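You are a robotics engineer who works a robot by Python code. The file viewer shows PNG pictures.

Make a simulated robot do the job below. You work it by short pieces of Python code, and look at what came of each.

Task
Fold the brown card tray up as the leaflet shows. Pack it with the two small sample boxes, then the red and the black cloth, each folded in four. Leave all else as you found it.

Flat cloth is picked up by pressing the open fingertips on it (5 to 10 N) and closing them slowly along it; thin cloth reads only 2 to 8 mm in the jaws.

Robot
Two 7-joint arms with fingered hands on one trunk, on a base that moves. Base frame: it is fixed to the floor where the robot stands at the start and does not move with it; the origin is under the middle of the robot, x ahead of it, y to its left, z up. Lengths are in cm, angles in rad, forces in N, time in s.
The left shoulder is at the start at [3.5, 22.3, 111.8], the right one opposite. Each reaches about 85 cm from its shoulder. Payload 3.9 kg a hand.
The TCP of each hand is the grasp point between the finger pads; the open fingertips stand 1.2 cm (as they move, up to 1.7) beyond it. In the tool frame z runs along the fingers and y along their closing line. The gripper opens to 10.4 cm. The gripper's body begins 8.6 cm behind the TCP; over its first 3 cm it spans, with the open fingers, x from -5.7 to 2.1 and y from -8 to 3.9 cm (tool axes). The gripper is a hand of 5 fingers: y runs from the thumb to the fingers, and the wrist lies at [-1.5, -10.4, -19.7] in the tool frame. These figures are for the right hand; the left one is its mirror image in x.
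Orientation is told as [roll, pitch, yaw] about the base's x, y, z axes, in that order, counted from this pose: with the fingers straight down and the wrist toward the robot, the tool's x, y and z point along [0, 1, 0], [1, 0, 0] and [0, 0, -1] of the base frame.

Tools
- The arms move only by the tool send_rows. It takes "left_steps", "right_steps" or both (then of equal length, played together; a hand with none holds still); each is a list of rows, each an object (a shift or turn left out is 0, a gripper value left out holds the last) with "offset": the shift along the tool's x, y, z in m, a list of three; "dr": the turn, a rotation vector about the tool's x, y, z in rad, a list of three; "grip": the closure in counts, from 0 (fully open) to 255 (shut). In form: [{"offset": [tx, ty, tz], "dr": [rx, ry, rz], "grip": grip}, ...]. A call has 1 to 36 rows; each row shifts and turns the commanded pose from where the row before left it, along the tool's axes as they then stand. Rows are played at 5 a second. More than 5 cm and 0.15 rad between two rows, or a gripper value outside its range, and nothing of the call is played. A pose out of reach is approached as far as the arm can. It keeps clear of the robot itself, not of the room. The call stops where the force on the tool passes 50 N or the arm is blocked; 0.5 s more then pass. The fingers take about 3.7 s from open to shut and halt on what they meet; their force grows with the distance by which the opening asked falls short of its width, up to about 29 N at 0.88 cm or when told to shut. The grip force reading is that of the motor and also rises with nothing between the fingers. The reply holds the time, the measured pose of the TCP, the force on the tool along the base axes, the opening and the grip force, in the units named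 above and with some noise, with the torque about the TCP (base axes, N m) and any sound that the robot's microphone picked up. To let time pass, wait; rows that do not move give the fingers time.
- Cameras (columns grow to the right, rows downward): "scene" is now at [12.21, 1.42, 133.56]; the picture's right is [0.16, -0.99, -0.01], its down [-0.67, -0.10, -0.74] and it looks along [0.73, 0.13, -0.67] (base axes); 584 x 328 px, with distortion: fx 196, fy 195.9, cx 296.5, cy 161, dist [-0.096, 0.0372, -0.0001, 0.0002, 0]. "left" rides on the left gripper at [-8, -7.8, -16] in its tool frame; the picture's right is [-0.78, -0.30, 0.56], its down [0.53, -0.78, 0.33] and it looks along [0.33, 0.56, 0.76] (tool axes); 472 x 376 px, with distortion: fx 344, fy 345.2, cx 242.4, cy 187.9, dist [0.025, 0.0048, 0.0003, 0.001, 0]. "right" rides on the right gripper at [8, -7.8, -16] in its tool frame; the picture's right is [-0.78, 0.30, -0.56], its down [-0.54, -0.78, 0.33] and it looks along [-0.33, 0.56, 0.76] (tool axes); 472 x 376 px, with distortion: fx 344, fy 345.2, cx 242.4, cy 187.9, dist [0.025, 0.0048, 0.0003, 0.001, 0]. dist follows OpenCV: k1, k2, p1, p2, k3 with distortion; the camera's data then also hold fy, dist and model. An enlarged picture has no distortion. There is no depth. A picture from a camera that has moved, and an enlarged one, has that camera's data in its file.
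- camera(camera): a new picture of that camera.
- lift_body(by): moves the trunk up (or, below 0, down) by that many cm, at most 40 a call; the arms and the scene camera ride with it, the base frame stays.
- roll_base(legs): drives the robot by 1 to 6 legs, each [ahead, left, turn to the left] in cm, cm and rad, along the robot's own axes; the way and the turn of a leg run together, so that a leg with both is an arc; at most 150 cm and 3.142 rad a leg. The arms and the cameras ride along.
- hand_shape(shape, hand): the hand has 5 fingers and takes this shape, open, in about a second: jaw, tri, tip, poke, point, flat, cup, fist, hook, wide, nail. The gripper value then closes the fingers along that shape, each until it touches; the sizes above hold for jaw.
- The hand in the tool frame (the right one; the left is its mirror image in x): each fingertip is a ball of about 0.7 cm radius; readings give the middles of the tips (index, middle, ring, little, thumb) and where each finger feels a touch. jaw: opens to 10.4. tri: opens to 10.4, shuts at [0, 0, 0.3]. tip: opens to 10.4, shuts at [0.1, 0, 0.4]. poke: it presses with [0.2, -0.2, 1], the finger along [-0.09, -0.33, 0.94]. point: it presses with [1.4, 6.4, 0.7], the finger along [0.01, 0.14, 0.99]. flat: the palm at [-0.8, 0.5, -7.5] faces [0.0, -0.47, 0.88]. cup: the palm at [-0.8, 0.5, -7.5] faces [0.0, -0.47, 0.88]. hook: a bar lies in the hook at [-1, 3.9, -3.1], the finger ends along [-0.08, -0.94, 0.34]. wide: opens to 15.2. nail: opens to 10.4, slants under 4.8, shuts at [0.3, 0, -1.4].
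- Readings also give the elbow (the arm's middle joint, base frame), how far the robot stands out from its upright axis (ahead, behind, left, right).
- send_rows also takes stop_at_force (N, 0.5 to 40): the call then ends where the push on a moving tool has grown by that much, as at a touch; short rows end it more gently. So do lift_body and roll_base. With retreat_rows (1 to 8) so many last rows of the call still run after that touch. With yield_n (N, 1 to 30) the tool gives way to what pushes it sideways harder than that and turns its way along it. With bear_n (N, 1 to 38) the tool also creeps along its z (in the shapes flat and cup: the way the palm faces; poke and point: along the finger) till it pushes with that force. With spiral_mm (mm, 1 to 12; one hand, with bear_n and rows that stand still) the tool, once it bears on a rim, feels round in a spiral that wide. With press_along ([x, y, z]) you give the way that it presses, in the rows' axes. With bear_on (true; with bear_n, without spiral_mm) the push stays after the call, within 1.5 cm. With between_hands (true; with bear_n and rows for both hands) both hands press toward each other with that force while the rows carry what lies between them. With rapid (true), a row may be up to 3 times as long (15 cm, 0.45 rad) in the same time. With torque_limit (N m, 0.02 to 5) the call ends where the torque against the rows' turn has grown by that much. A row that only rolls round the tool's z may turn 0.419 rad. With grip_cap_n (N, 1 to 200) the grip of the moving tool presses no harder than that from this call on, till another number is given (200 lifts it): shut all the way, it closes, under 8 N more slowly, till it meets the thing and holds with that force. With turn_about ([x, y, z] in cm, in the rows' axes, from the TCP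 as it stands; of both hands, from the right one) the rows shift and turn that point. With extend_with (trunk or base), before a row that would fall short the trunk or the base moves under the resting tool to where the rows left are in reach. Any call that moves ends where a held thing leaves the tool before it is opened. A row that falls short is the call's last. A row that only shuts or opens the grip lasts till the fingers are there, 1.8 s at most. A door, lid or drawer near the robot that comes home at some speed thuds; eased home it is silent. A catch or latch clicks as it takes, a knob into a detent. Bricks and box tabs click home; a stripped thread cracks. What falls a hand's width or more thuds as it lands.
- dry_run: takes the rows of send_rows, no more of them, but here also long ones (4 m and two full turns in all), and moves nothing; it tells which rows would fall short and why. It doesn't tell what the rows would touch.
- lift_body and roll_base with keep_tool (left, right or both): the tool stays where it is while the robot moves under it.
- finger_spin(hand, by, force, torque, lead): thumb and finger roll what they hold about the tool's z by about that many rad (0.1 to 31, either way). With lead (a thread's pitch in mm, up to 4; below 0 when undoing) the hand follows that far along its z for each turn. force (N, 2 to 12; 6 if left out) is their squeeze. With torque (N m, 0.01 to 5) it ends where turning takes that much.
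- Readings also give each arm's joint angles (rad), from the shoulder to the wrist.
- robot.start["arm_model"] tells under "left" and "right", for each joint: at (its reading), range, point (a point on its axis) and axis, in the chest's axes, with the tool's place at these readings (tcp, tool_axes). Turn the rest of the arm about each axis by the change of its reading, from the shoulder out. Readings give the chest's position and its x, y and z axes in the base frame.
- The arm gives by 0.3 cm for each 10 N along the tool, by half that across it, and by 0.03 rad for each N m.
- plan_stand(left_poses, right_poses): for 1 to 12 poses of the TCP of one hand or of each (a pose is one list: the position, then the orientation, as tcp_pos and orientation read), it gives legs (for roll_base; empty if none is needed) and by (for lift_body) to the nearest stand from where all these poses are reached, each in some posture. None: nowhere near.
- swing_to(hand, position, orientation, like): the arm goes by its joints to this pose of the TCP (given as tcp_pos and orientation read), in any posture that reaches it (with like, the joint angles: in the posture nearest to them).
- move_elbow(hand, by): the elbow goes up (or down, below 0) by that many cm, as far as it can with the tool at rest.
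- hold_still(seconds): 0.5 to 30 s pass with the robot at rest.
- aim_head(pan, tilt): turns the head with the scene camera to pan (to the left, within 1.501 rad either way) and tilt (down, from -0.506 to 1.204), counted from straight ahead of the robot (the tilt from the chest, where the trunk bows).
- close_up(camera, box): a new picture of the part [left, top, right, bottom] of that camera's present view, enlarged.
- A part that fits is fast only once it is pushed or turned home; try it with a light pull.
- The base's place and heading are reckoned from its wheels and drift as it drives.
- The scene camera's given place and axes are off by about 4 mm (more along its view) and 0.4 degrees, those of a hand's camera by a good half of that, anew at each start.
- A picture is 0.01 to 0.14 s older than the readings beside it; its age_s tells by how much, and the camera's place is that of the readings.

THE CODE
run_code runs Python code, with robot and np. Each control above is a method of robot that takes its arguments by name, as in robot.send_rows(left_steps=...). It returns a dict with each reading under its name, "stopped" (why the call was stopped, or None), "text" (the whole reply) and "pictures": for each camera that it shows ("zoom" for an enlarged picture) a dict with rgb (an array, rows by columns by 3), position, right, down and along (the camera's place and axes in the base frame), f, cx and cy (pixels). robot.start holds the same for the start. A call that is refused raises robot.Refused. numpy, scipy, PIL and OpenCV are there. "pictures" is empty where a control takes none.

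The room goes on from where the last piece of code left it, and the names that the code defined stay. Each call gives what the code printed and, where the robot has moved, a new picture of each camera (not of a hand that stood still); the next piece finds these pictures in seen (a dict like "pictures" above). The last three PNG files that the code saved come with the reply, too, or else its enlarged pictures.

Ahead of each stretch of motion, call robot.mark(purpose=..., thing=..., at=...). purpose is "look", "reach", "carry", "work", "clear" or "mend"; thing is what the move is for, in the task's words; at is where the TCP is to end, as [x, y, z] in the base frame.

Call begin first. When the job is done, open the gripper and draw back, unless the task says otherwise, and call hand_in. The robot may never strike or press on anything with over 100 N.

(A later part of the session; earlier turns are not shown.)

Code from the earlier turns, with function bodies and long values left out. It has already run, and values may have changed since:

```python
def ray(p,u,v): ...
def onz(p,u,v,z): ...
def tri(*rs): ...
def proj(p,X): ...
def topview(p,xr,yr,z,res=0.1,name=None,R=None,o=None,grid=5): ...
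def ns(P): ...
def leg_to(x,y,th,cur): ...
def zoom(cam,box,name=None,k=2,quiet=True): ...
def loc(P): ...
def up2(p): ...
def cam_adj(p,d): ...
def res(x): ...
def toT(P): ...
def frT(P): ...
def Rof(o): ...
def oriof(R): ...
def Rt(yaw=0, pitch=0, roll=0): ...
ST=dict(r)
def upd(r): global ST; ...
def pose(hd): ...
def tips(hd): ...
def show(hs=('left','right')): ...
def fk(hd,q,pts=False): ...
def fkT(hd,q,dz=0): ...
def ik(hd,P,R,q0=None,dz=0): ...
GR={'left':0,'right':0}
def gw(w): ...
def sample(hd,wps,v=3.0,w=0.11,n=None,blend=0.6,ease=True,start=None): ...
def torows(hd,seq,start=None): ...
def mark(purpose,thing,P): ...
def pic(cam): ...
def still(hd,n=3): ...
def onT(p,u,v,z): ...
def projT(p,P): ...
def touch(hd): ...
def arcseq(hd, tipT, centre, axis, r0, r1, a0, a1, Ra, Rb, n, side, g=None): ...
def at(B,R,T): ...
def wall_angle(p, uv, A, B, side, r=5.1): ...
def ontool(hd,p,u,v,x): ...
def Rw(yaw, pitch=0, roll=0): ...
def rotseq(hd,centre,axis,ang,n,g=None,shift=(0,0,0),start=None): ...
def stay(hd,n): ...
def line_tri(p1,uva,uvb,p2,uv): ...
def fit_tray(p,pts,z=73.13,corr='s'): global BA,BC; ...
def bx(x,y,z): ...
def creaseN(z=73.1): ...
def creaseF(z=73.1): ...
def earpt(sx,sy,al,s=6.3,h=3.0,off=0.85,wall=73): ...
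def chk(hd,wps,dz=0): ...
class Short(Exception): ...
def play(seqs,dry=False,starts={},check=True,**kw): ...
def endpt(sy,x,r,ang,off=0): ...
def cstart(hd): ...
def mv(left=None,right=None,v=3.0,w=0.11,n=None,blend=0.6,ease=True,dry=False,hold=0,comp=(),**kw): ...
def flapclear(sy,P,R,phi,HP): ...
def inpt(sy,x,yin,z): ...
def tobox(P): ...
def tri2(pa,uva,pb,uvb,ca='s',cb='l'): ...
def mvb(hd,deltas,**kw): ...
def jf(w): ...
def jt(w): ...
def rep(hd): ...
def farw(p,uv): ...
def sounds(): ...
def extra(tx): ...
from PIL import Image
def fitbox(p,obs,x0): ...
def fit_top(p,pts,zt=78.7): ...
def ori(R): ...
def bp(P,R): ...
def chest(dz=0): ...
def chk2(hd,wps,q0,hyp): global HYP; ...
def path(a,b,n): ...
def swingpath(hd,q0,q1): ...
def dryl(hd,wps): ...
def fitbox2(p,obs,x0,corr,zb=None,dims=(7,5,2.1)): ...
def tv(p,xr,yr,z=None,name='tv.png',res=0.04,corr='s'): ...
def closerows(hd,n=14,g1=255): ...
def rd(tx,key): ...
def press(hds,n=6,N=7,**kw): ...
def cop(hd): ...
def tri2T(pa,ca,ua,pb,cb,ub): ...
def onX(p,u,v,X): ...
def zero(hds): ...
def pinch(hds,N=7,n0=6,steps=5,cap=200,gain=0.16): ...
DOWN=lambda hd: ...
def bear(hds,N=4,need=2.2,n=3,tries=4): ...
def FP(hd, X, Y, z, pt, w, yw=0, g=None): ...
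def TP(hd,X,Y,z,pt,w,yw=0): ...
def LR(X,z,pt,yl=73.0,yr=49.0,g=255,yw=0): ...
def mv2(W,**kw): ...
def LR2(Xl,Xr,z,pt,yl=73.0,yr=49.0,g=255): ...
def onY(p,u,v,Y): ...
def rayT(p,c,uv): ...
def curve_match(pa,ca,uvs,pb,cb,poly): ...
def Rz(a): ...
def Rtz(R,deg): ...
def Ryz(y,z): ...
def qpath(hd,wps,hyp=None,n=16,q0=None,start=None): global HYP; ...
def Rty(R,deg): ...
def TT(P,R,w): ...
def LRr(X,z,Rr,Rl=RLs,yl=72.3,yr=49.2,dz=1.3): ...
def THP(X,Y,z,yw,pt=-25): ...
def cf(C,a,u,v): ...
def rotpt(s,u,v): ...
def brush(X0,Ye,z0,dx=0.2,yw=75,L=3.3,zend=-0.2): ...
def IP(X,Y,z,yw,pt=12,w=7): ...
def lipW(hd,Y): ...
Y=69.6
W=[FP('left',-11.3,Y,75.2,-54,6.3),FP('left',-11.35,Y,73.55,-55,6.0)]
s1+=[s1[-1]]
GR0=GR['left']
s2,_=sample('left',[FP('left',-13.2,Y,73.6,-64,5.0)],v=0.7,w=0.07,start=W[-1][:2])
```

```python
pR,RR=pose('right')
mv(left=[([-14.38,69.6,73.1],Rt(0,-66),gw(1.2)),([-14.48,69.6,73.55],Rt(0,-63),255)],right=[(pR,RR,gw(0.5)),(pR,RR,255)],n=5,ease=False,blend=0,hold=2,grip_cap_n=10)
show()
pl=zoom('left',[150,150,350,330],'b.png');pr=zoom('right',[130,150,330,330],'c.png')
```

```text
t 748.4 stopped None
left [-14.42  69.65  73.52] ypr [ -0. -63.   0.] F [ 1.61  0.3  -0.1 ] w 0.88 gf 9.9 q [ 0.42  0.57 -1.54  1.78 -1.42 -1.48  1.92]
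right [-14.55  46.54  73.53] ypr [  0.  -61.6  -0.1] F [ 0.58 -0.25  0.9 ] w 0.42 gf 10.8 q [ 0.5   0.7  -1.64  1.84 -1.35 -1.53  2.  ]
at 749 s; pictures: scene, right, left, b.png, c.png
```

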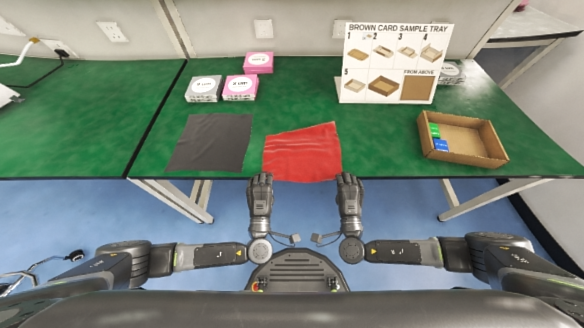

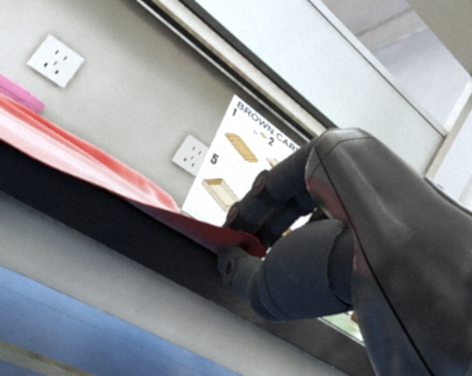

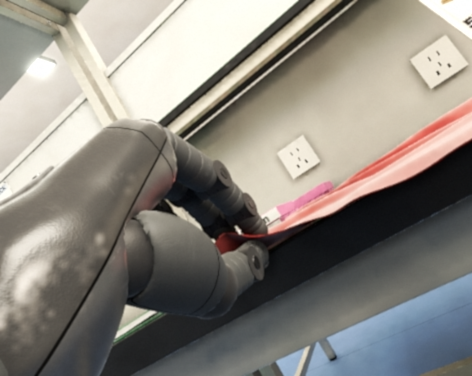

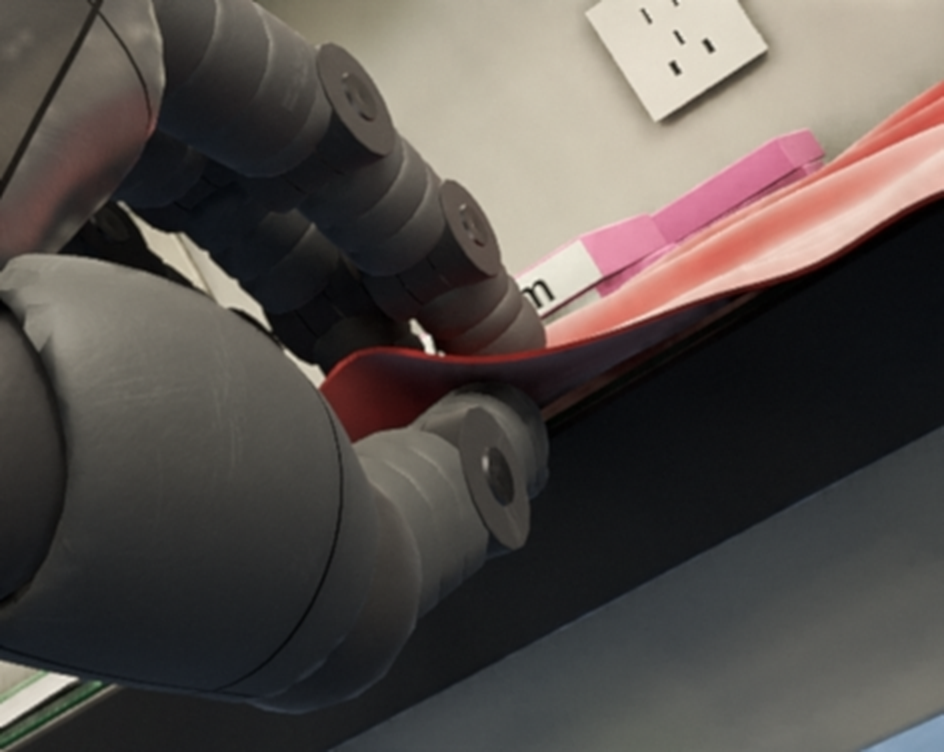

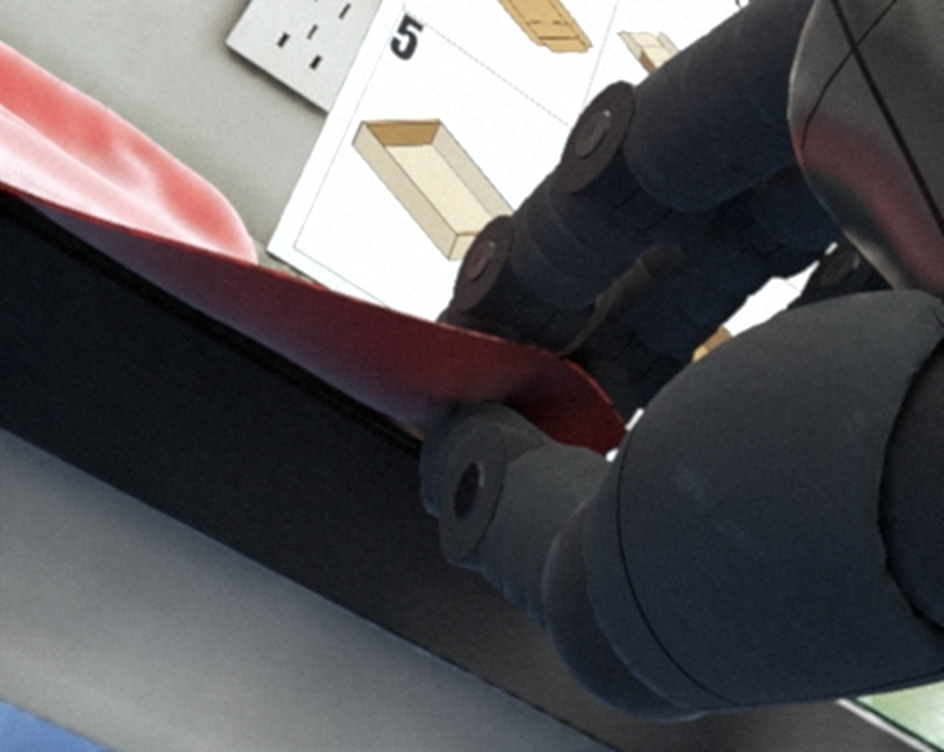

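```python
mark('mend','red cloth',[-6,48.5,103])
W=[LR(-13.8,77,-58,69.8,46.7),LR(-9.5,89,-40,70.8,47.7),LR(-6,103,-17,71.6,48.5)]
mv2(W,v=3.2,hold=2)
show()
z=zoom('scene',[225,55,375,175],'a.png')
```

```text
t 753.0 stopped None
left [ -6.06  71.68 102.95] ypr [ -0. -17.  -0.] F [ 0.36 -0.05  0.1 ] w 0.55 gf 10.1 q [ 1.2   0.49 -0.79  2.22  0.5  -1.94  1.  ]
right [ -6.1   48.45 103.01] ypr [ -0.  -17.1   0. ] F [-0.07  0.07  1.  ] w 0.44 gf 10.1 q [ 1.32  0.61 -0.93  2.24  0.62 -1.85  1.13]
at 753 s; pictures: scene, right, left, a.png
```

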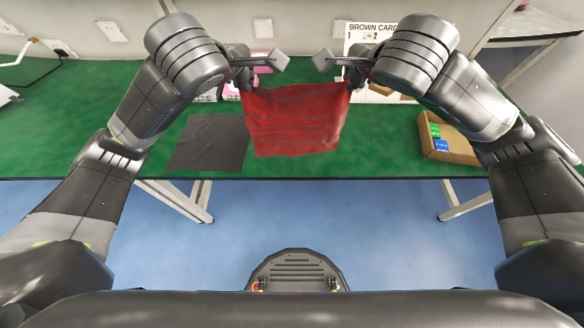

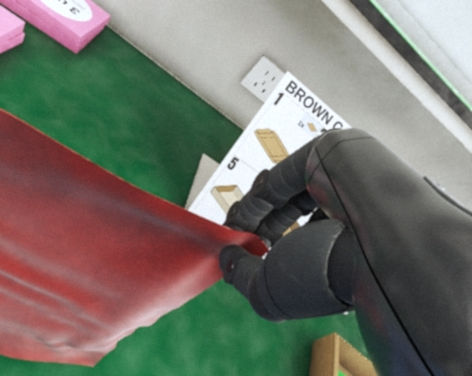

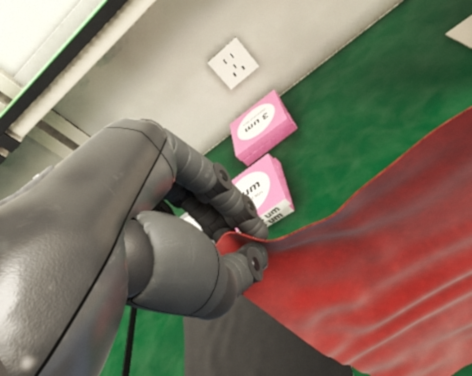

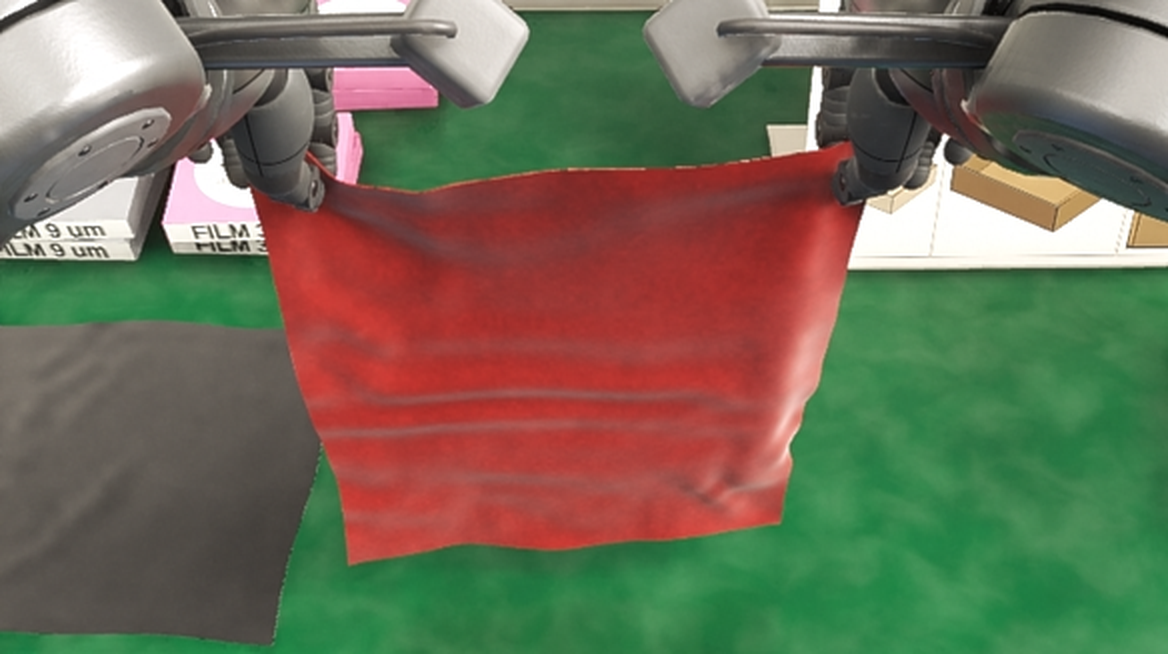

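```python
YL,YR=71.6,48.5
mark('work','red cloth',[9.4,YR,85])
W=[LR(-6.0,100.8,-16,YL,YR),LR(-4.3,98.5,-15,YL,YR),LR(7,87.8,-15,YL,YR),LR(9.4,85,-15,YL,YR)]
mv2(W,v=2.2)
show()
z=zoom('scene',[225,85,375,180],'a.png');tv(z,(-18,22),(38,82))
```

```text
t 756.4 stopped None
left [ 9.37 71.57 85.03] ypr [ -0.1 -15.1  -0. ] F [ 0.2   0.22 -0.1 ] w 0.55 gf 10.1 q [ 1.01  0.42 -0.94  1.57  0.27 -1.24  0.9 ]
right [ 9.45 48.54 85.  ] ypr [ -0.  -15.1  -0. ] F [ 0.02 -0.28  1.2 ] w 0.44 gf 9.5 q [ 1.1   0.49 -1.09  1.58  0.34 -1.2   1.  ]
at 757 s; pictures: scene, right, left, a.png, tv.png
```

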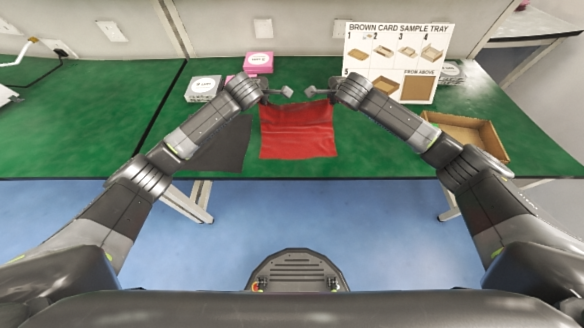

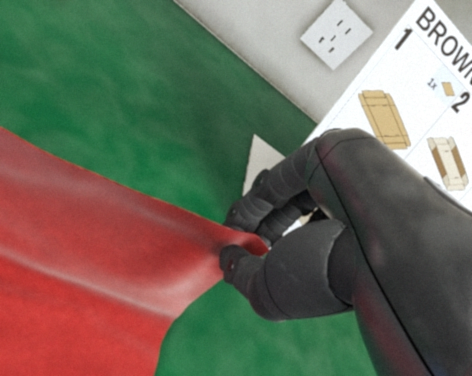

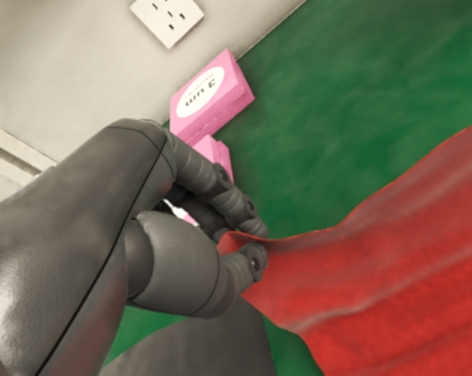

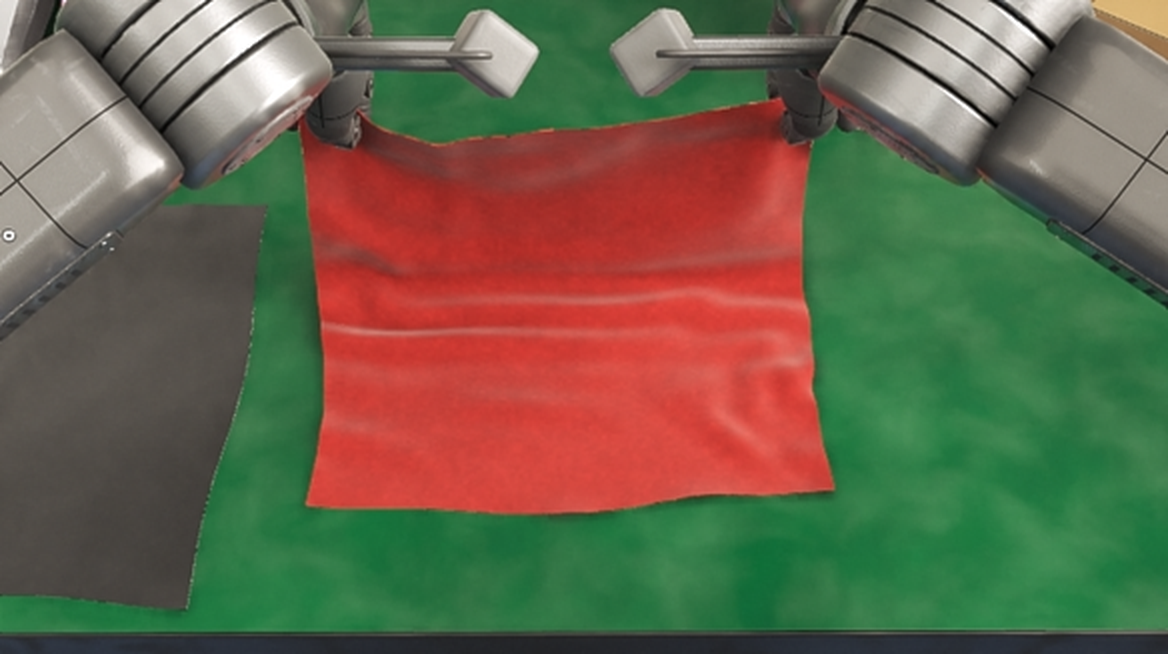

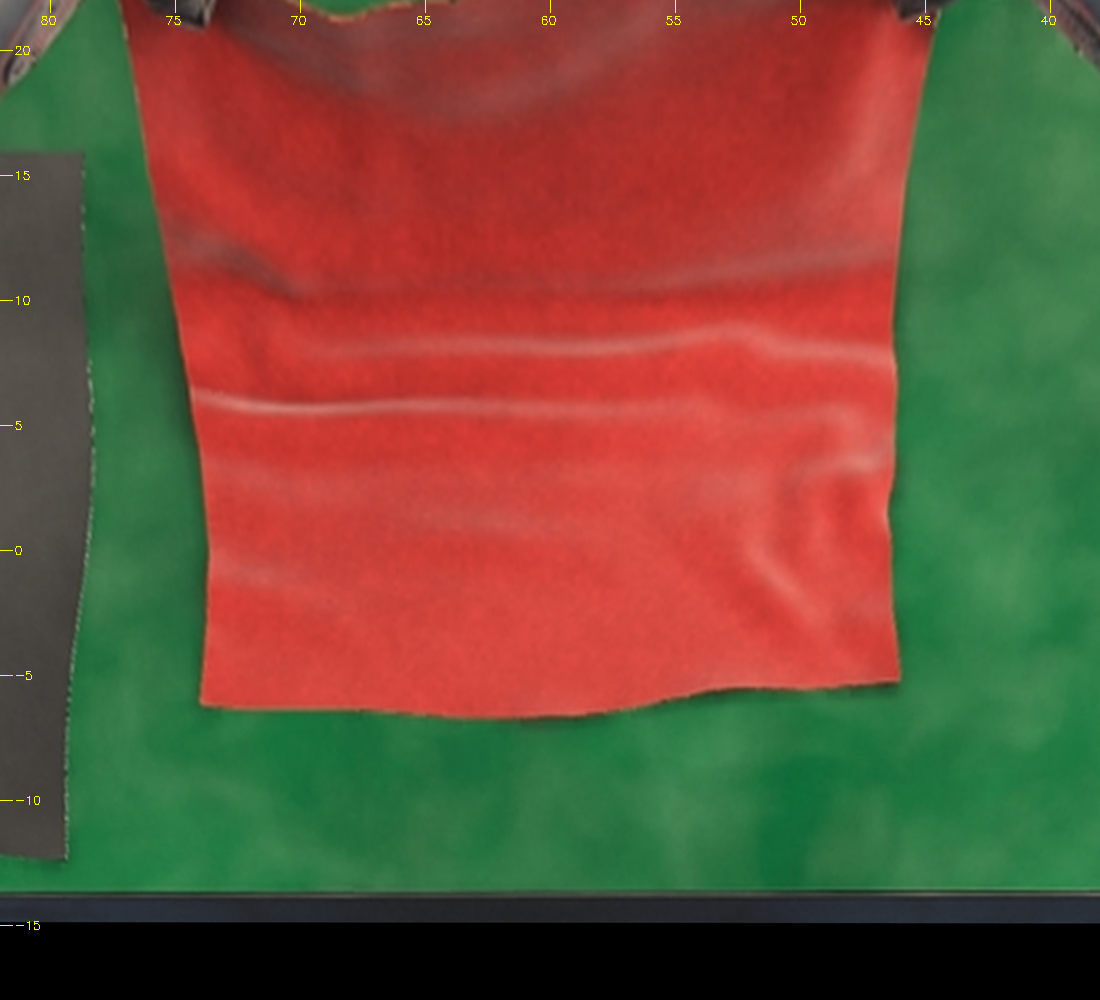

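```python
mark('work','red cloth',[-4.1,YR,75.5])
W=[LR(7.8,84.3,-17,YL,YR),LR(3,82.6,-24,YL,YR-0.1),LR2(-2.3,-1.7,78.8,-31,YL,YR-0.2)]
mv2(W,v=2.0)
show()
z=zoom('scene',[225,95,375,190],'a.png');tv(z,(-18,22),(38,82))
pl=zoom('left',[130,100,472,376],'b.png')
```

```text
t 759.1 stopped None
left [-2.3  71.56 78.79] ypr [  0.3 -31.1  -0.1] F [0.55 0.31 0.3 ] w 0.55 gf 10.5 q [ 0.6   0.58 -1.05  1.98 -0.36 -1.2   1.25]
right [-1.82 48.32 78.86] ypr [ -0.1 -30.7   0.3] F [-0.07  0.07  1.3 ] w 0.42 gf 9.7 q [ 0.74  0.66 -1.2   1.98 -0.3  -1.21  1.38]
at 760 s; pictures: scene, right, left, a.png, tv.png, b.png
```

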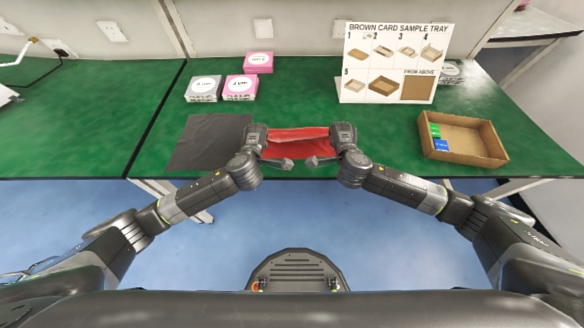

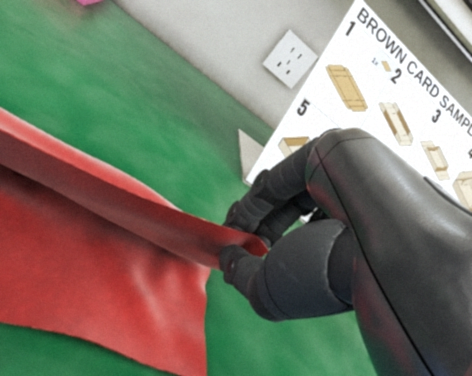

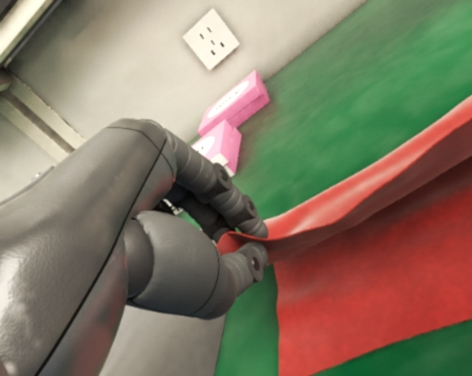

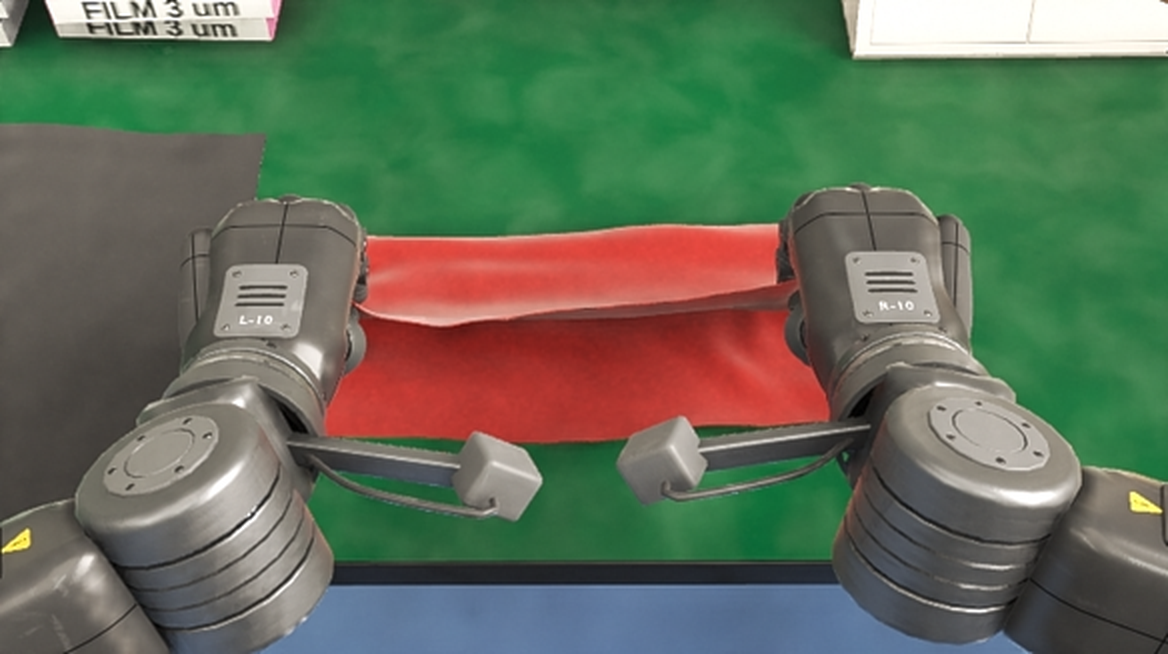

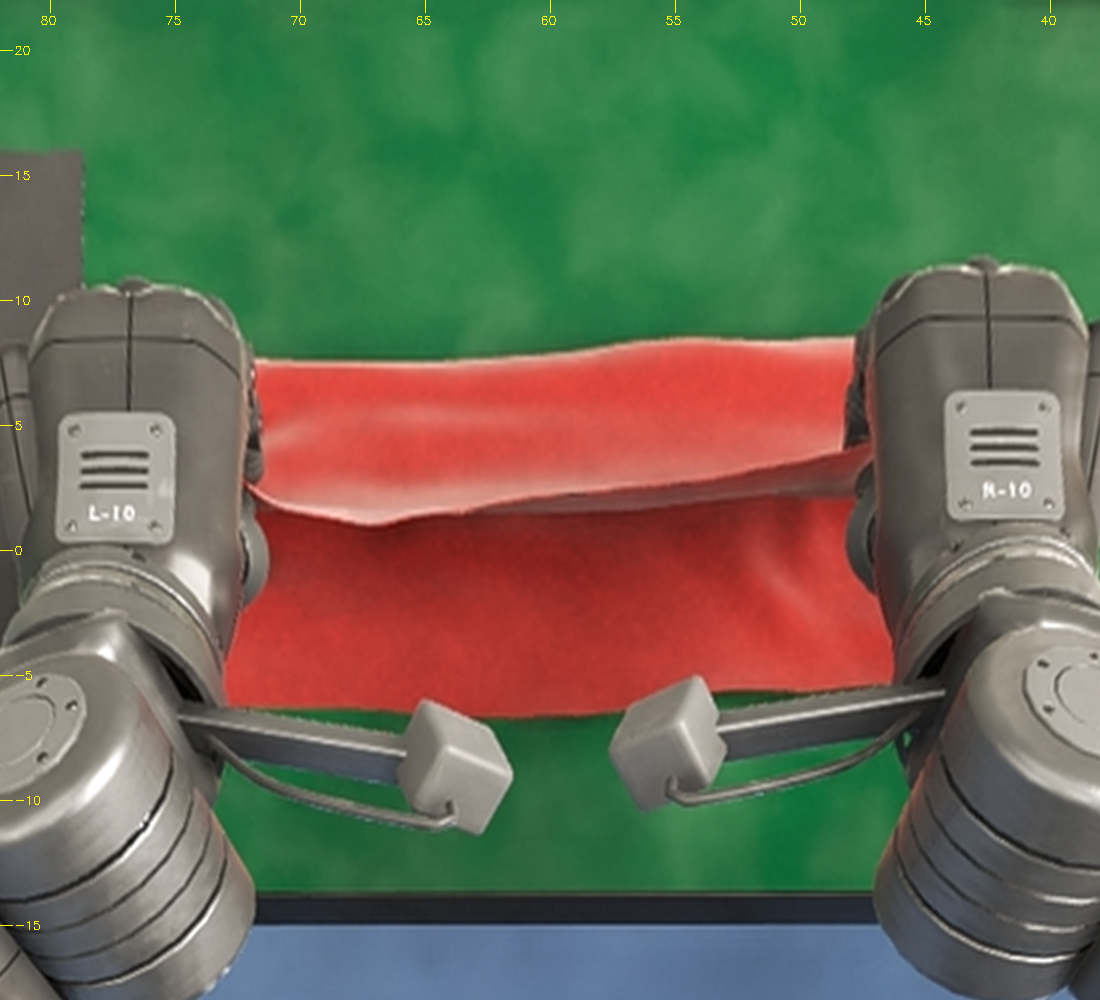

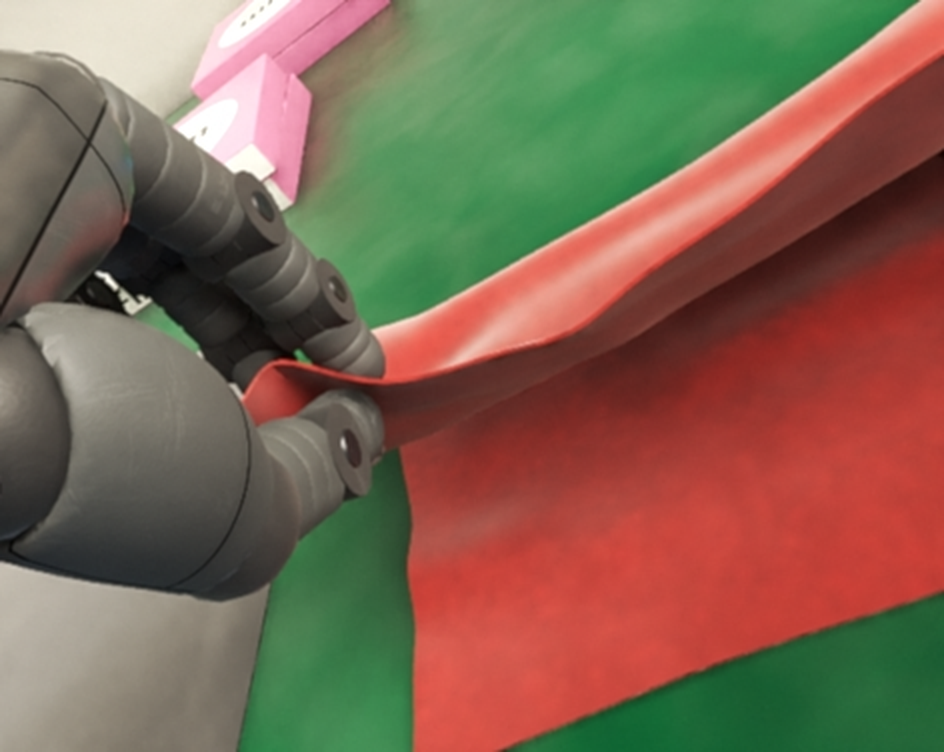

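```python
XL,XR=-5.0,-4.1
mv2([LR2(XL+1.0,XR+0.9,76.6,-34,YL,YR-0.3),LR2(XL,XR,75.5,-36,YL,YR-0.3)],v=1.3)
mark('clear','red cloth',[-10,46,82])
g=gw(1.9)
mv2([LR2(XL,XR,75.5,-36,YL,YR-0.3,g)],n=3,ease=False)
mv2([LR2(XL-2.6,XR-2.6,75.7,-36,YL,YR-0.3,g),LR2(XL-4.5,XR-4.5,78,-33,YL+1,YR-1.3,gw(2.5)),LR2(-11,-10,83,-28,YL+6,YR-3,gw(4))],v=1.8)
show()
z=zoom('scene',[225,95,375,190],'a.png');tv(z,(-18,22),(38,82))
```

```text
t 768.7 stopped None
left [-11.01  77.61  82.96] ypr [  0.  -27.9   0. ] F [ 0.33  0.51 -0.1 ] w 4.03 gf 0.1 q [ 0.49  0.87 -0.98  2.37 -0.25 -1.33  1.25]
right [-9.98 45.49 83.01] ypr [ -0.1 -27.8   0.3] F [-0.06 -0.22  1.1 ] w 3.98 gf 0.1 q [ 0.67  0.84 -1.17  2.33 -0.23 -1.4   1.34]
at 769 s; pictures: scene, right, left, a.png, tv.png
```

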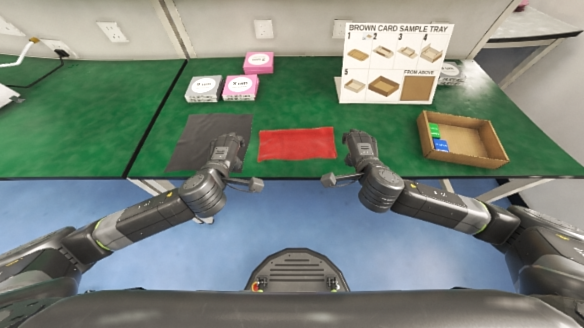

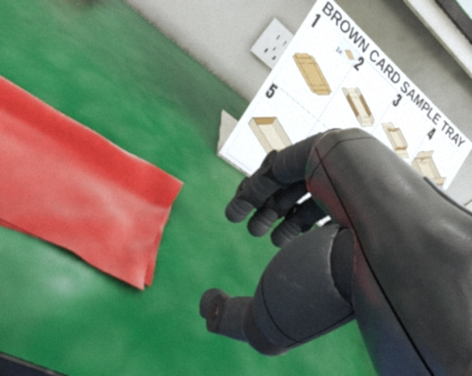

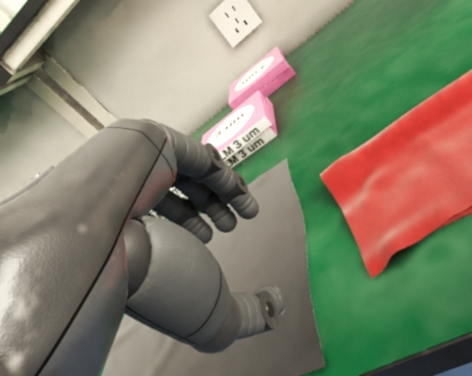

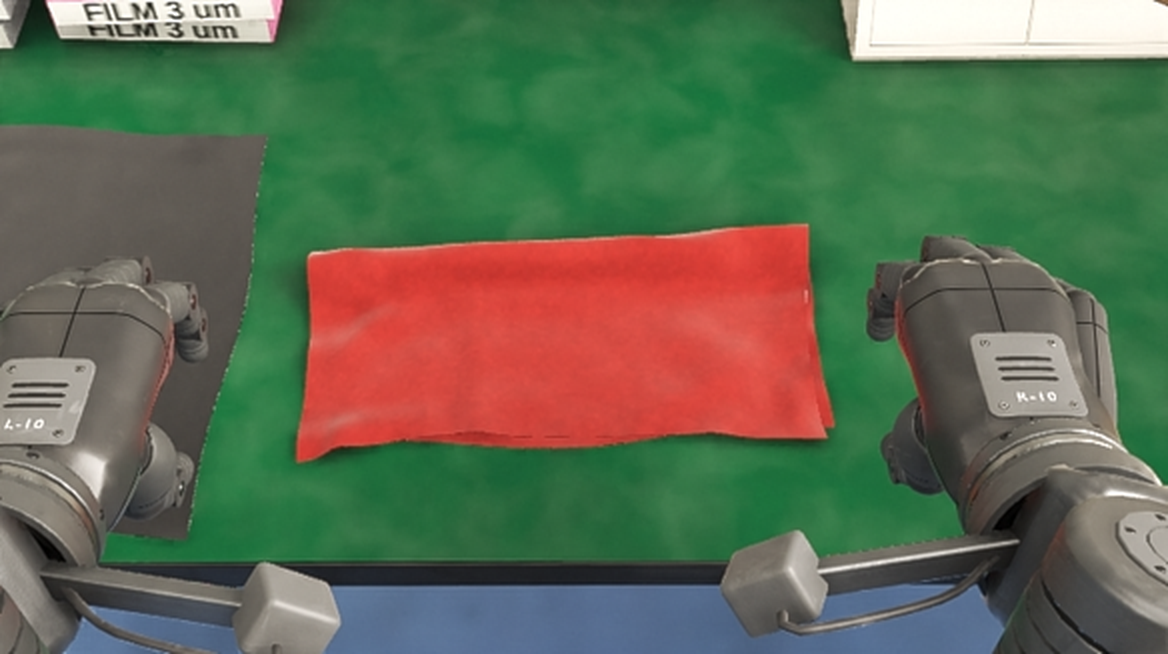

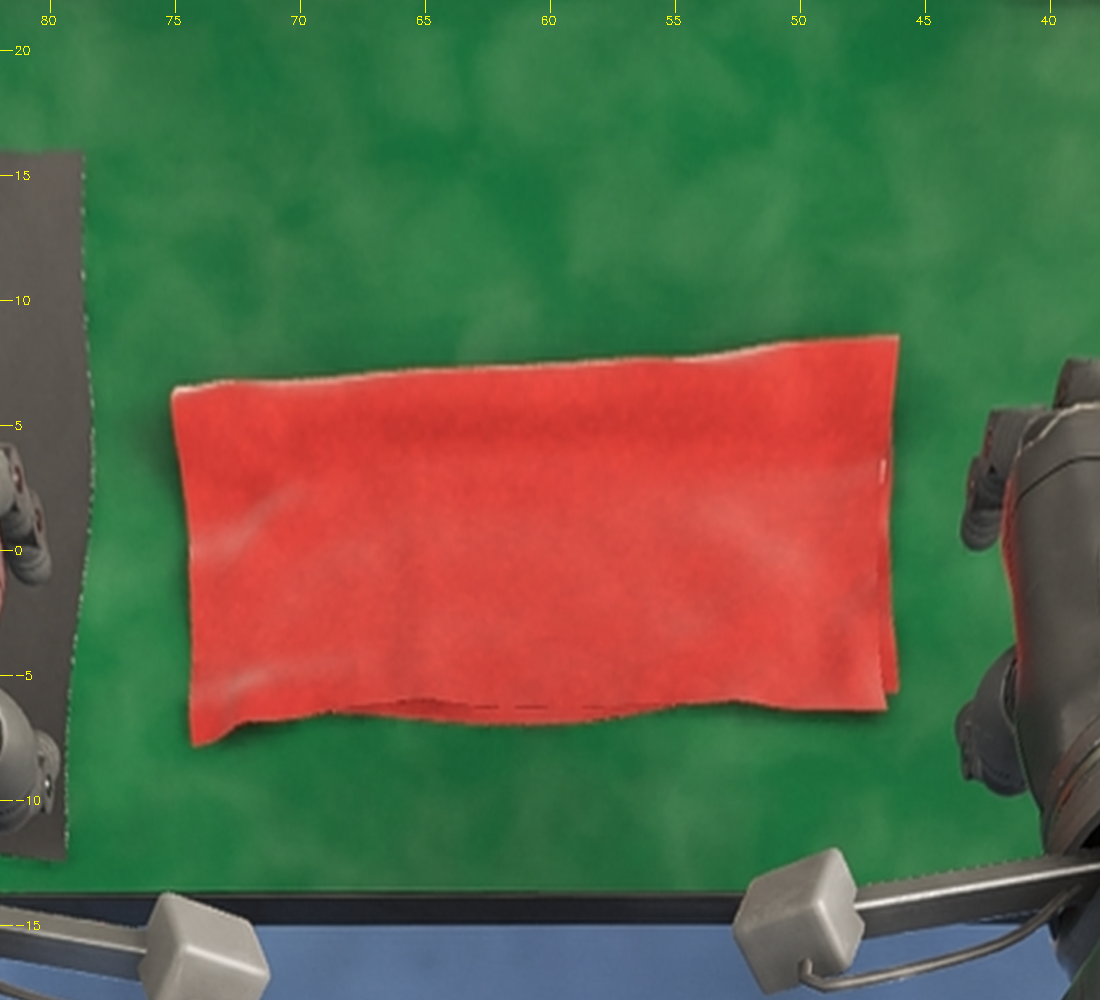

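```python
for bxp in (-55,-60):
    print(bxp);q=chk2('right',[([-4,52,82],Rt(40,-14)),([0.3,60.3,78],Rt(84,0)),([0.3,60.3,74.3],Rt(84,0)),([1,59.5,74.3],Rt(40,0)),([-1.8,59,74.3],Rt(-8.5,0))],ST['right_joint angles'],(bxp,60.4,0,112))
```

```text
-55
r [-4 52 82] [ 1.05  0.8  -1.23  1.92  0.76 -0.79  0.5 ] 0.0 elb [-31.  16.  98.]
r [ 0.3 60.3 78. ] [ 1.14  0.27 -1.08  1.14  1.44 -1.17 -0.82] 0.0 elb [-23.  31.  97.]
r [ 0.3 60.3 74.3] [ 1.1   0.25 -1.09  1.07  1.43 -1.12 -0.89] 0.0 elb [-24.  32.  95.]
r [ 1.  59.5 74.3] [ 0.89  0.27 -0.93  1.41  0.69 -1.1   0.13] 0.0 elb [-28.  31.  90.]
r [-1.8 59.  74.3] [ 0.74  0.11 -0.89  1.55  0.02 -1.55  1.  ] 0.0 elb [-31.  36.  86.]
-60
r [-4 52 82] [ 1.04  0.69 -1.14  1.72  0.88 -0.78  0.3 ] 0.0 elb [-34.  19.  97.]
r [ 0.3 60.3 78. ] [ 1.21  0.11 -0.97  0.76  1.42 -1.23 -1.05] 0.0 elb [-26.  36.  99.]
r [ 0.3 60.3 74.3] [ 1.18  0.07 -0.97  0.65  1.43 -1.18 -1.14] 0.0 elb [-27.  38.  98.]
r [ 1.  59.5 74.3] [ 0.96  0.16 -0.85  1.15  0.73 -1.05 -0.05] 0.0 elb [-31.  34.  92.]
r [-1.8 59.  74.3] [ 0.81  0.04 -0.81  1.34  0.02 -1.43  0.92] 0.0 elb [-34.  38.  88.]
at 769 s; pictures: none, as the robot has not moved
```

```python
mark('work','red cloth',[0.8,59,74.3])
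g=gw(10)
mv(right=[([-4,52,82],Rt(42,-14),gw(7)),([0.2,60,77.5],Rt(82,-0.5),g),([0.2,60.3,74.45],Rt(84,-0.3),g)],w=0.14)
zero(['right']);press(['right'],4,6)
c=cop('right');print(tips('right').round(2))
```

```text
right F [-0.1 -0.9  3.1] centre of push (tool x,y) [-0.8  6.1]
right F [-0.1 -0.9  3.1] centre of push [-0.8  6.1]
[[ 0.35 65.98 73.96]
 [ 2.1  65.87 73.85]
 [ 3.7  65.67 74.22]
 [ 5.13 65.02 75.88]
 [-0.33 54.56 73.92]]
at 774 s; pictures: scene, right
```

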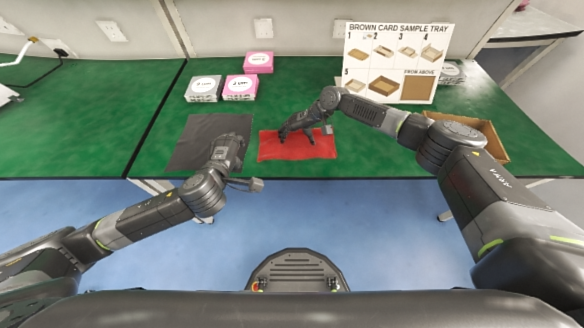

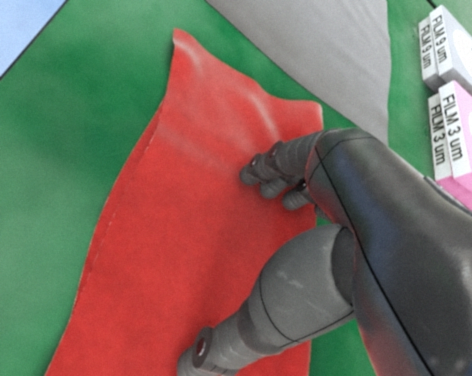

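```python
p_,R_=pose('right')
mv(right=[(p_,Rt(84,-1.0),g)],n=2,ease=False,hold=2,bear_n=7,comp=['right'])
c=cop('right');print(tips('right').round(2))
if abs(c[1])<4.2:
    zt=pose('right')[0][2]
    pt=-1.0-0.1*c[1]
    mv(right=[([0.7,59.6,zt],Rt(38,pt),g),([0.6,59,zt],Rt(-8.5,pt),g)],w=0.1,bear_n=7)
    cop('right');show(['right'])
    z=zoom('scene',[225,95,375,190],'a.png');tv(z,(-18,22),(38,82))
```

```text
right F [-0.7 -0.7  4.9] centre of push [-0.5  2.4]
[[ 0.38 65.99 73.93]
 [ 2.13 65.88 73.81]
 [ 3.72 65.68 74.19]
 [ 5.15 65.02 75.85]
 [-0.33 54.58 73.83]]
right F [-0.1  0.1  6.5] centre of push [ 0.5 -0.4]
t 779.1 stopped None
right [ 0.59 59.08 74.13] ypr [-7.7 -1.1  0. ] F [-0.02  0.28  7.5 ] w 9.09 gf 0.0 q [ 1.14  0.26 -1.43  1.48  0.42 -1.38  1.41]
at 779 s; pictures: scene, right, a.png, tv.png
```

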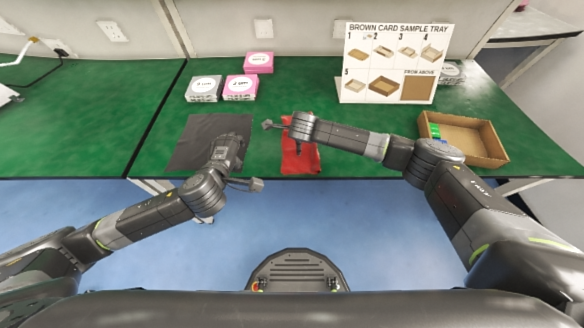

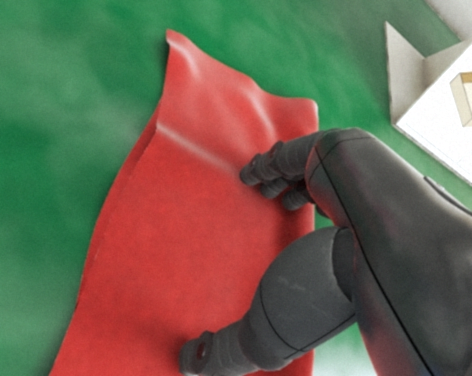

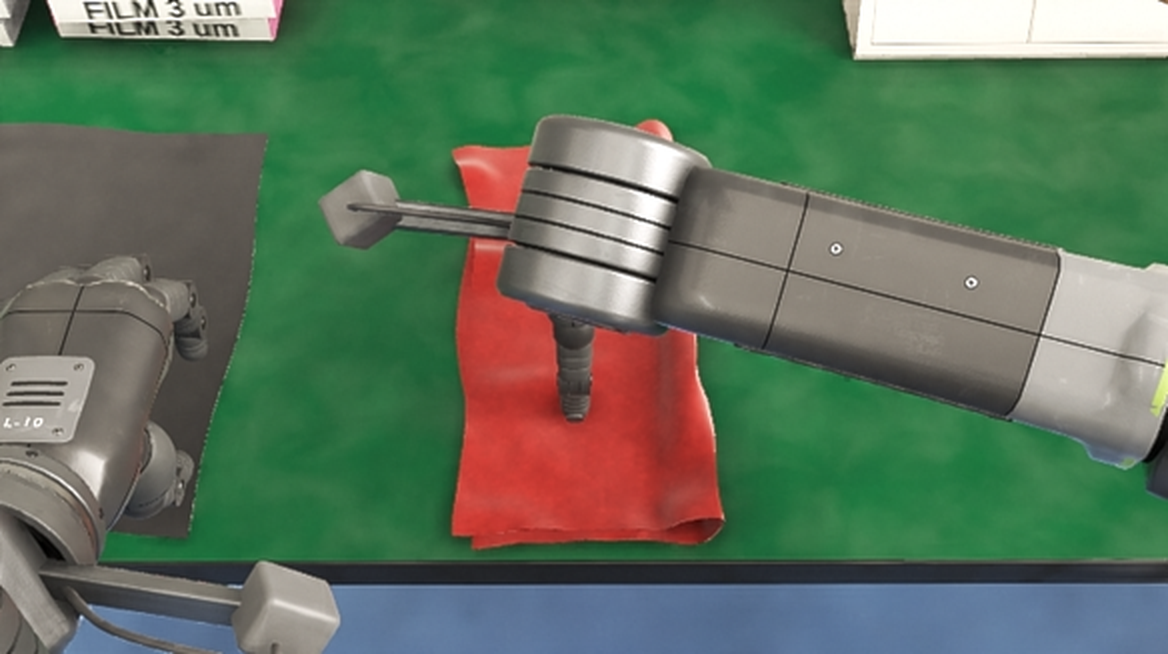

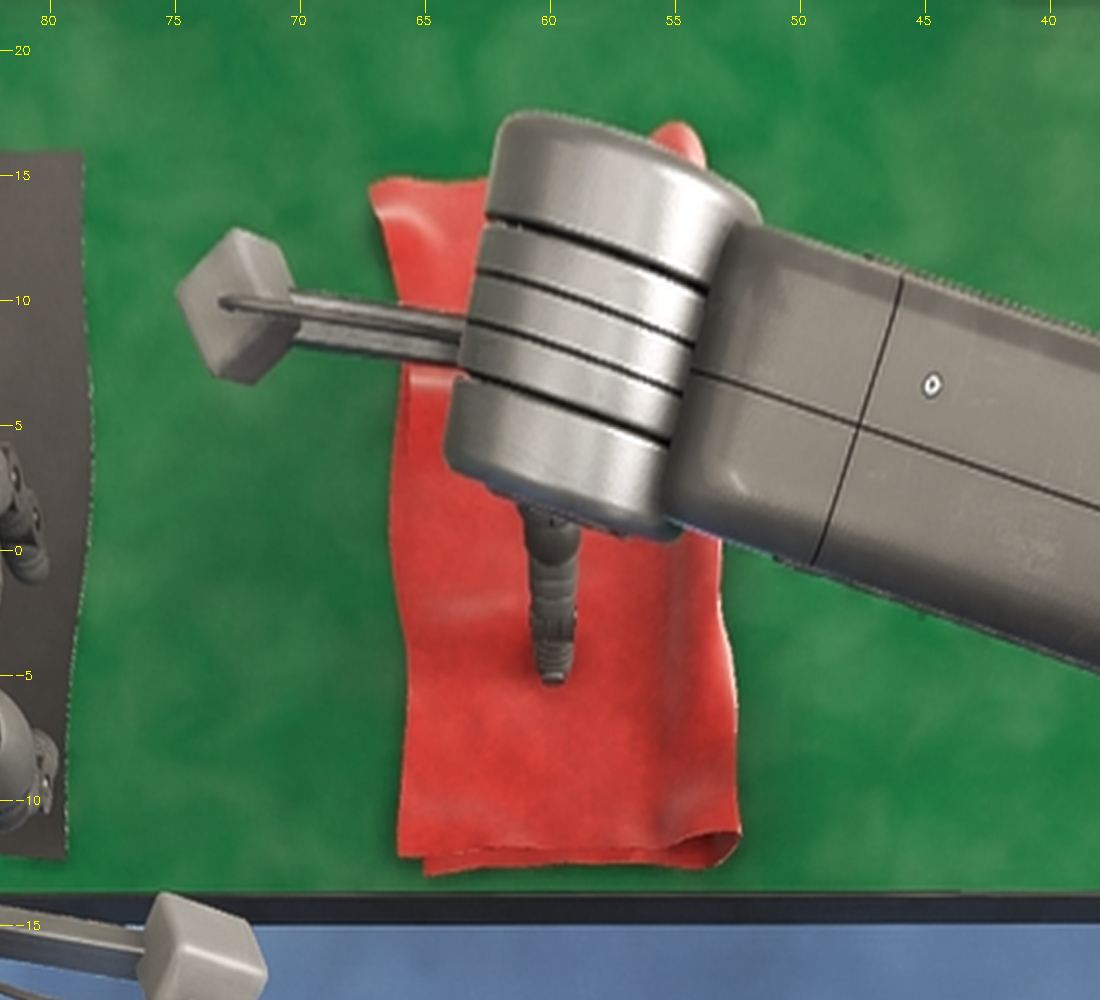

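```python
import inspect
names=['mv','mv2','LR','LR2','FP','TP','TT','THP','IP','lipW','Rt','Rtz','Rty','Ryz','at','gw','play','sample','still','stay','zero','press','cop','bear','closerows','mark','zoom','pic','tv','pose','tips','show','upd','chk2','qpath']
show()
ps=pic('scene');Image.fromarray(ps['rgb']).resize((1168,656),Image.LANCZOS).save('a.png')
z=zoom('scene',[225,95,375,190],'b.png')
tv(z,(-20,20),(42,82))
print(ST['robot x, y, heading'])
print(tips('right').round(2))
```

```text
t 779.1 stopped None
left [-11.    77.68  82.97] ypr [  0.2 -28.   -0. ] F [0.63 0.11 0.  ] w 4.03 gf 0.1 q [ 0.49  0.87 -0.98  2.37 -0.25 -1.33  1.25]
right [ 0.59 59.08 74.13] ypr [-7.7 -1.1  0. ] F [-0.02  0.28  7.5 ] w 9.09 gf 0.0 q [ 1.14  0.26 -1.43  1.48  0.42 -1.38  1.41]
[42.55, -67.71, 0.732]
[[ 6.2  58.88 74.01]
 [ 6.18 57.25 73.86]
 [ 5.85 55.57 74.21]
 [ 5.31 54.17 75.91]
 [-4.69 59.95 73.93]]
at 782 s; pictures: a.png, b.png, tv.png
```

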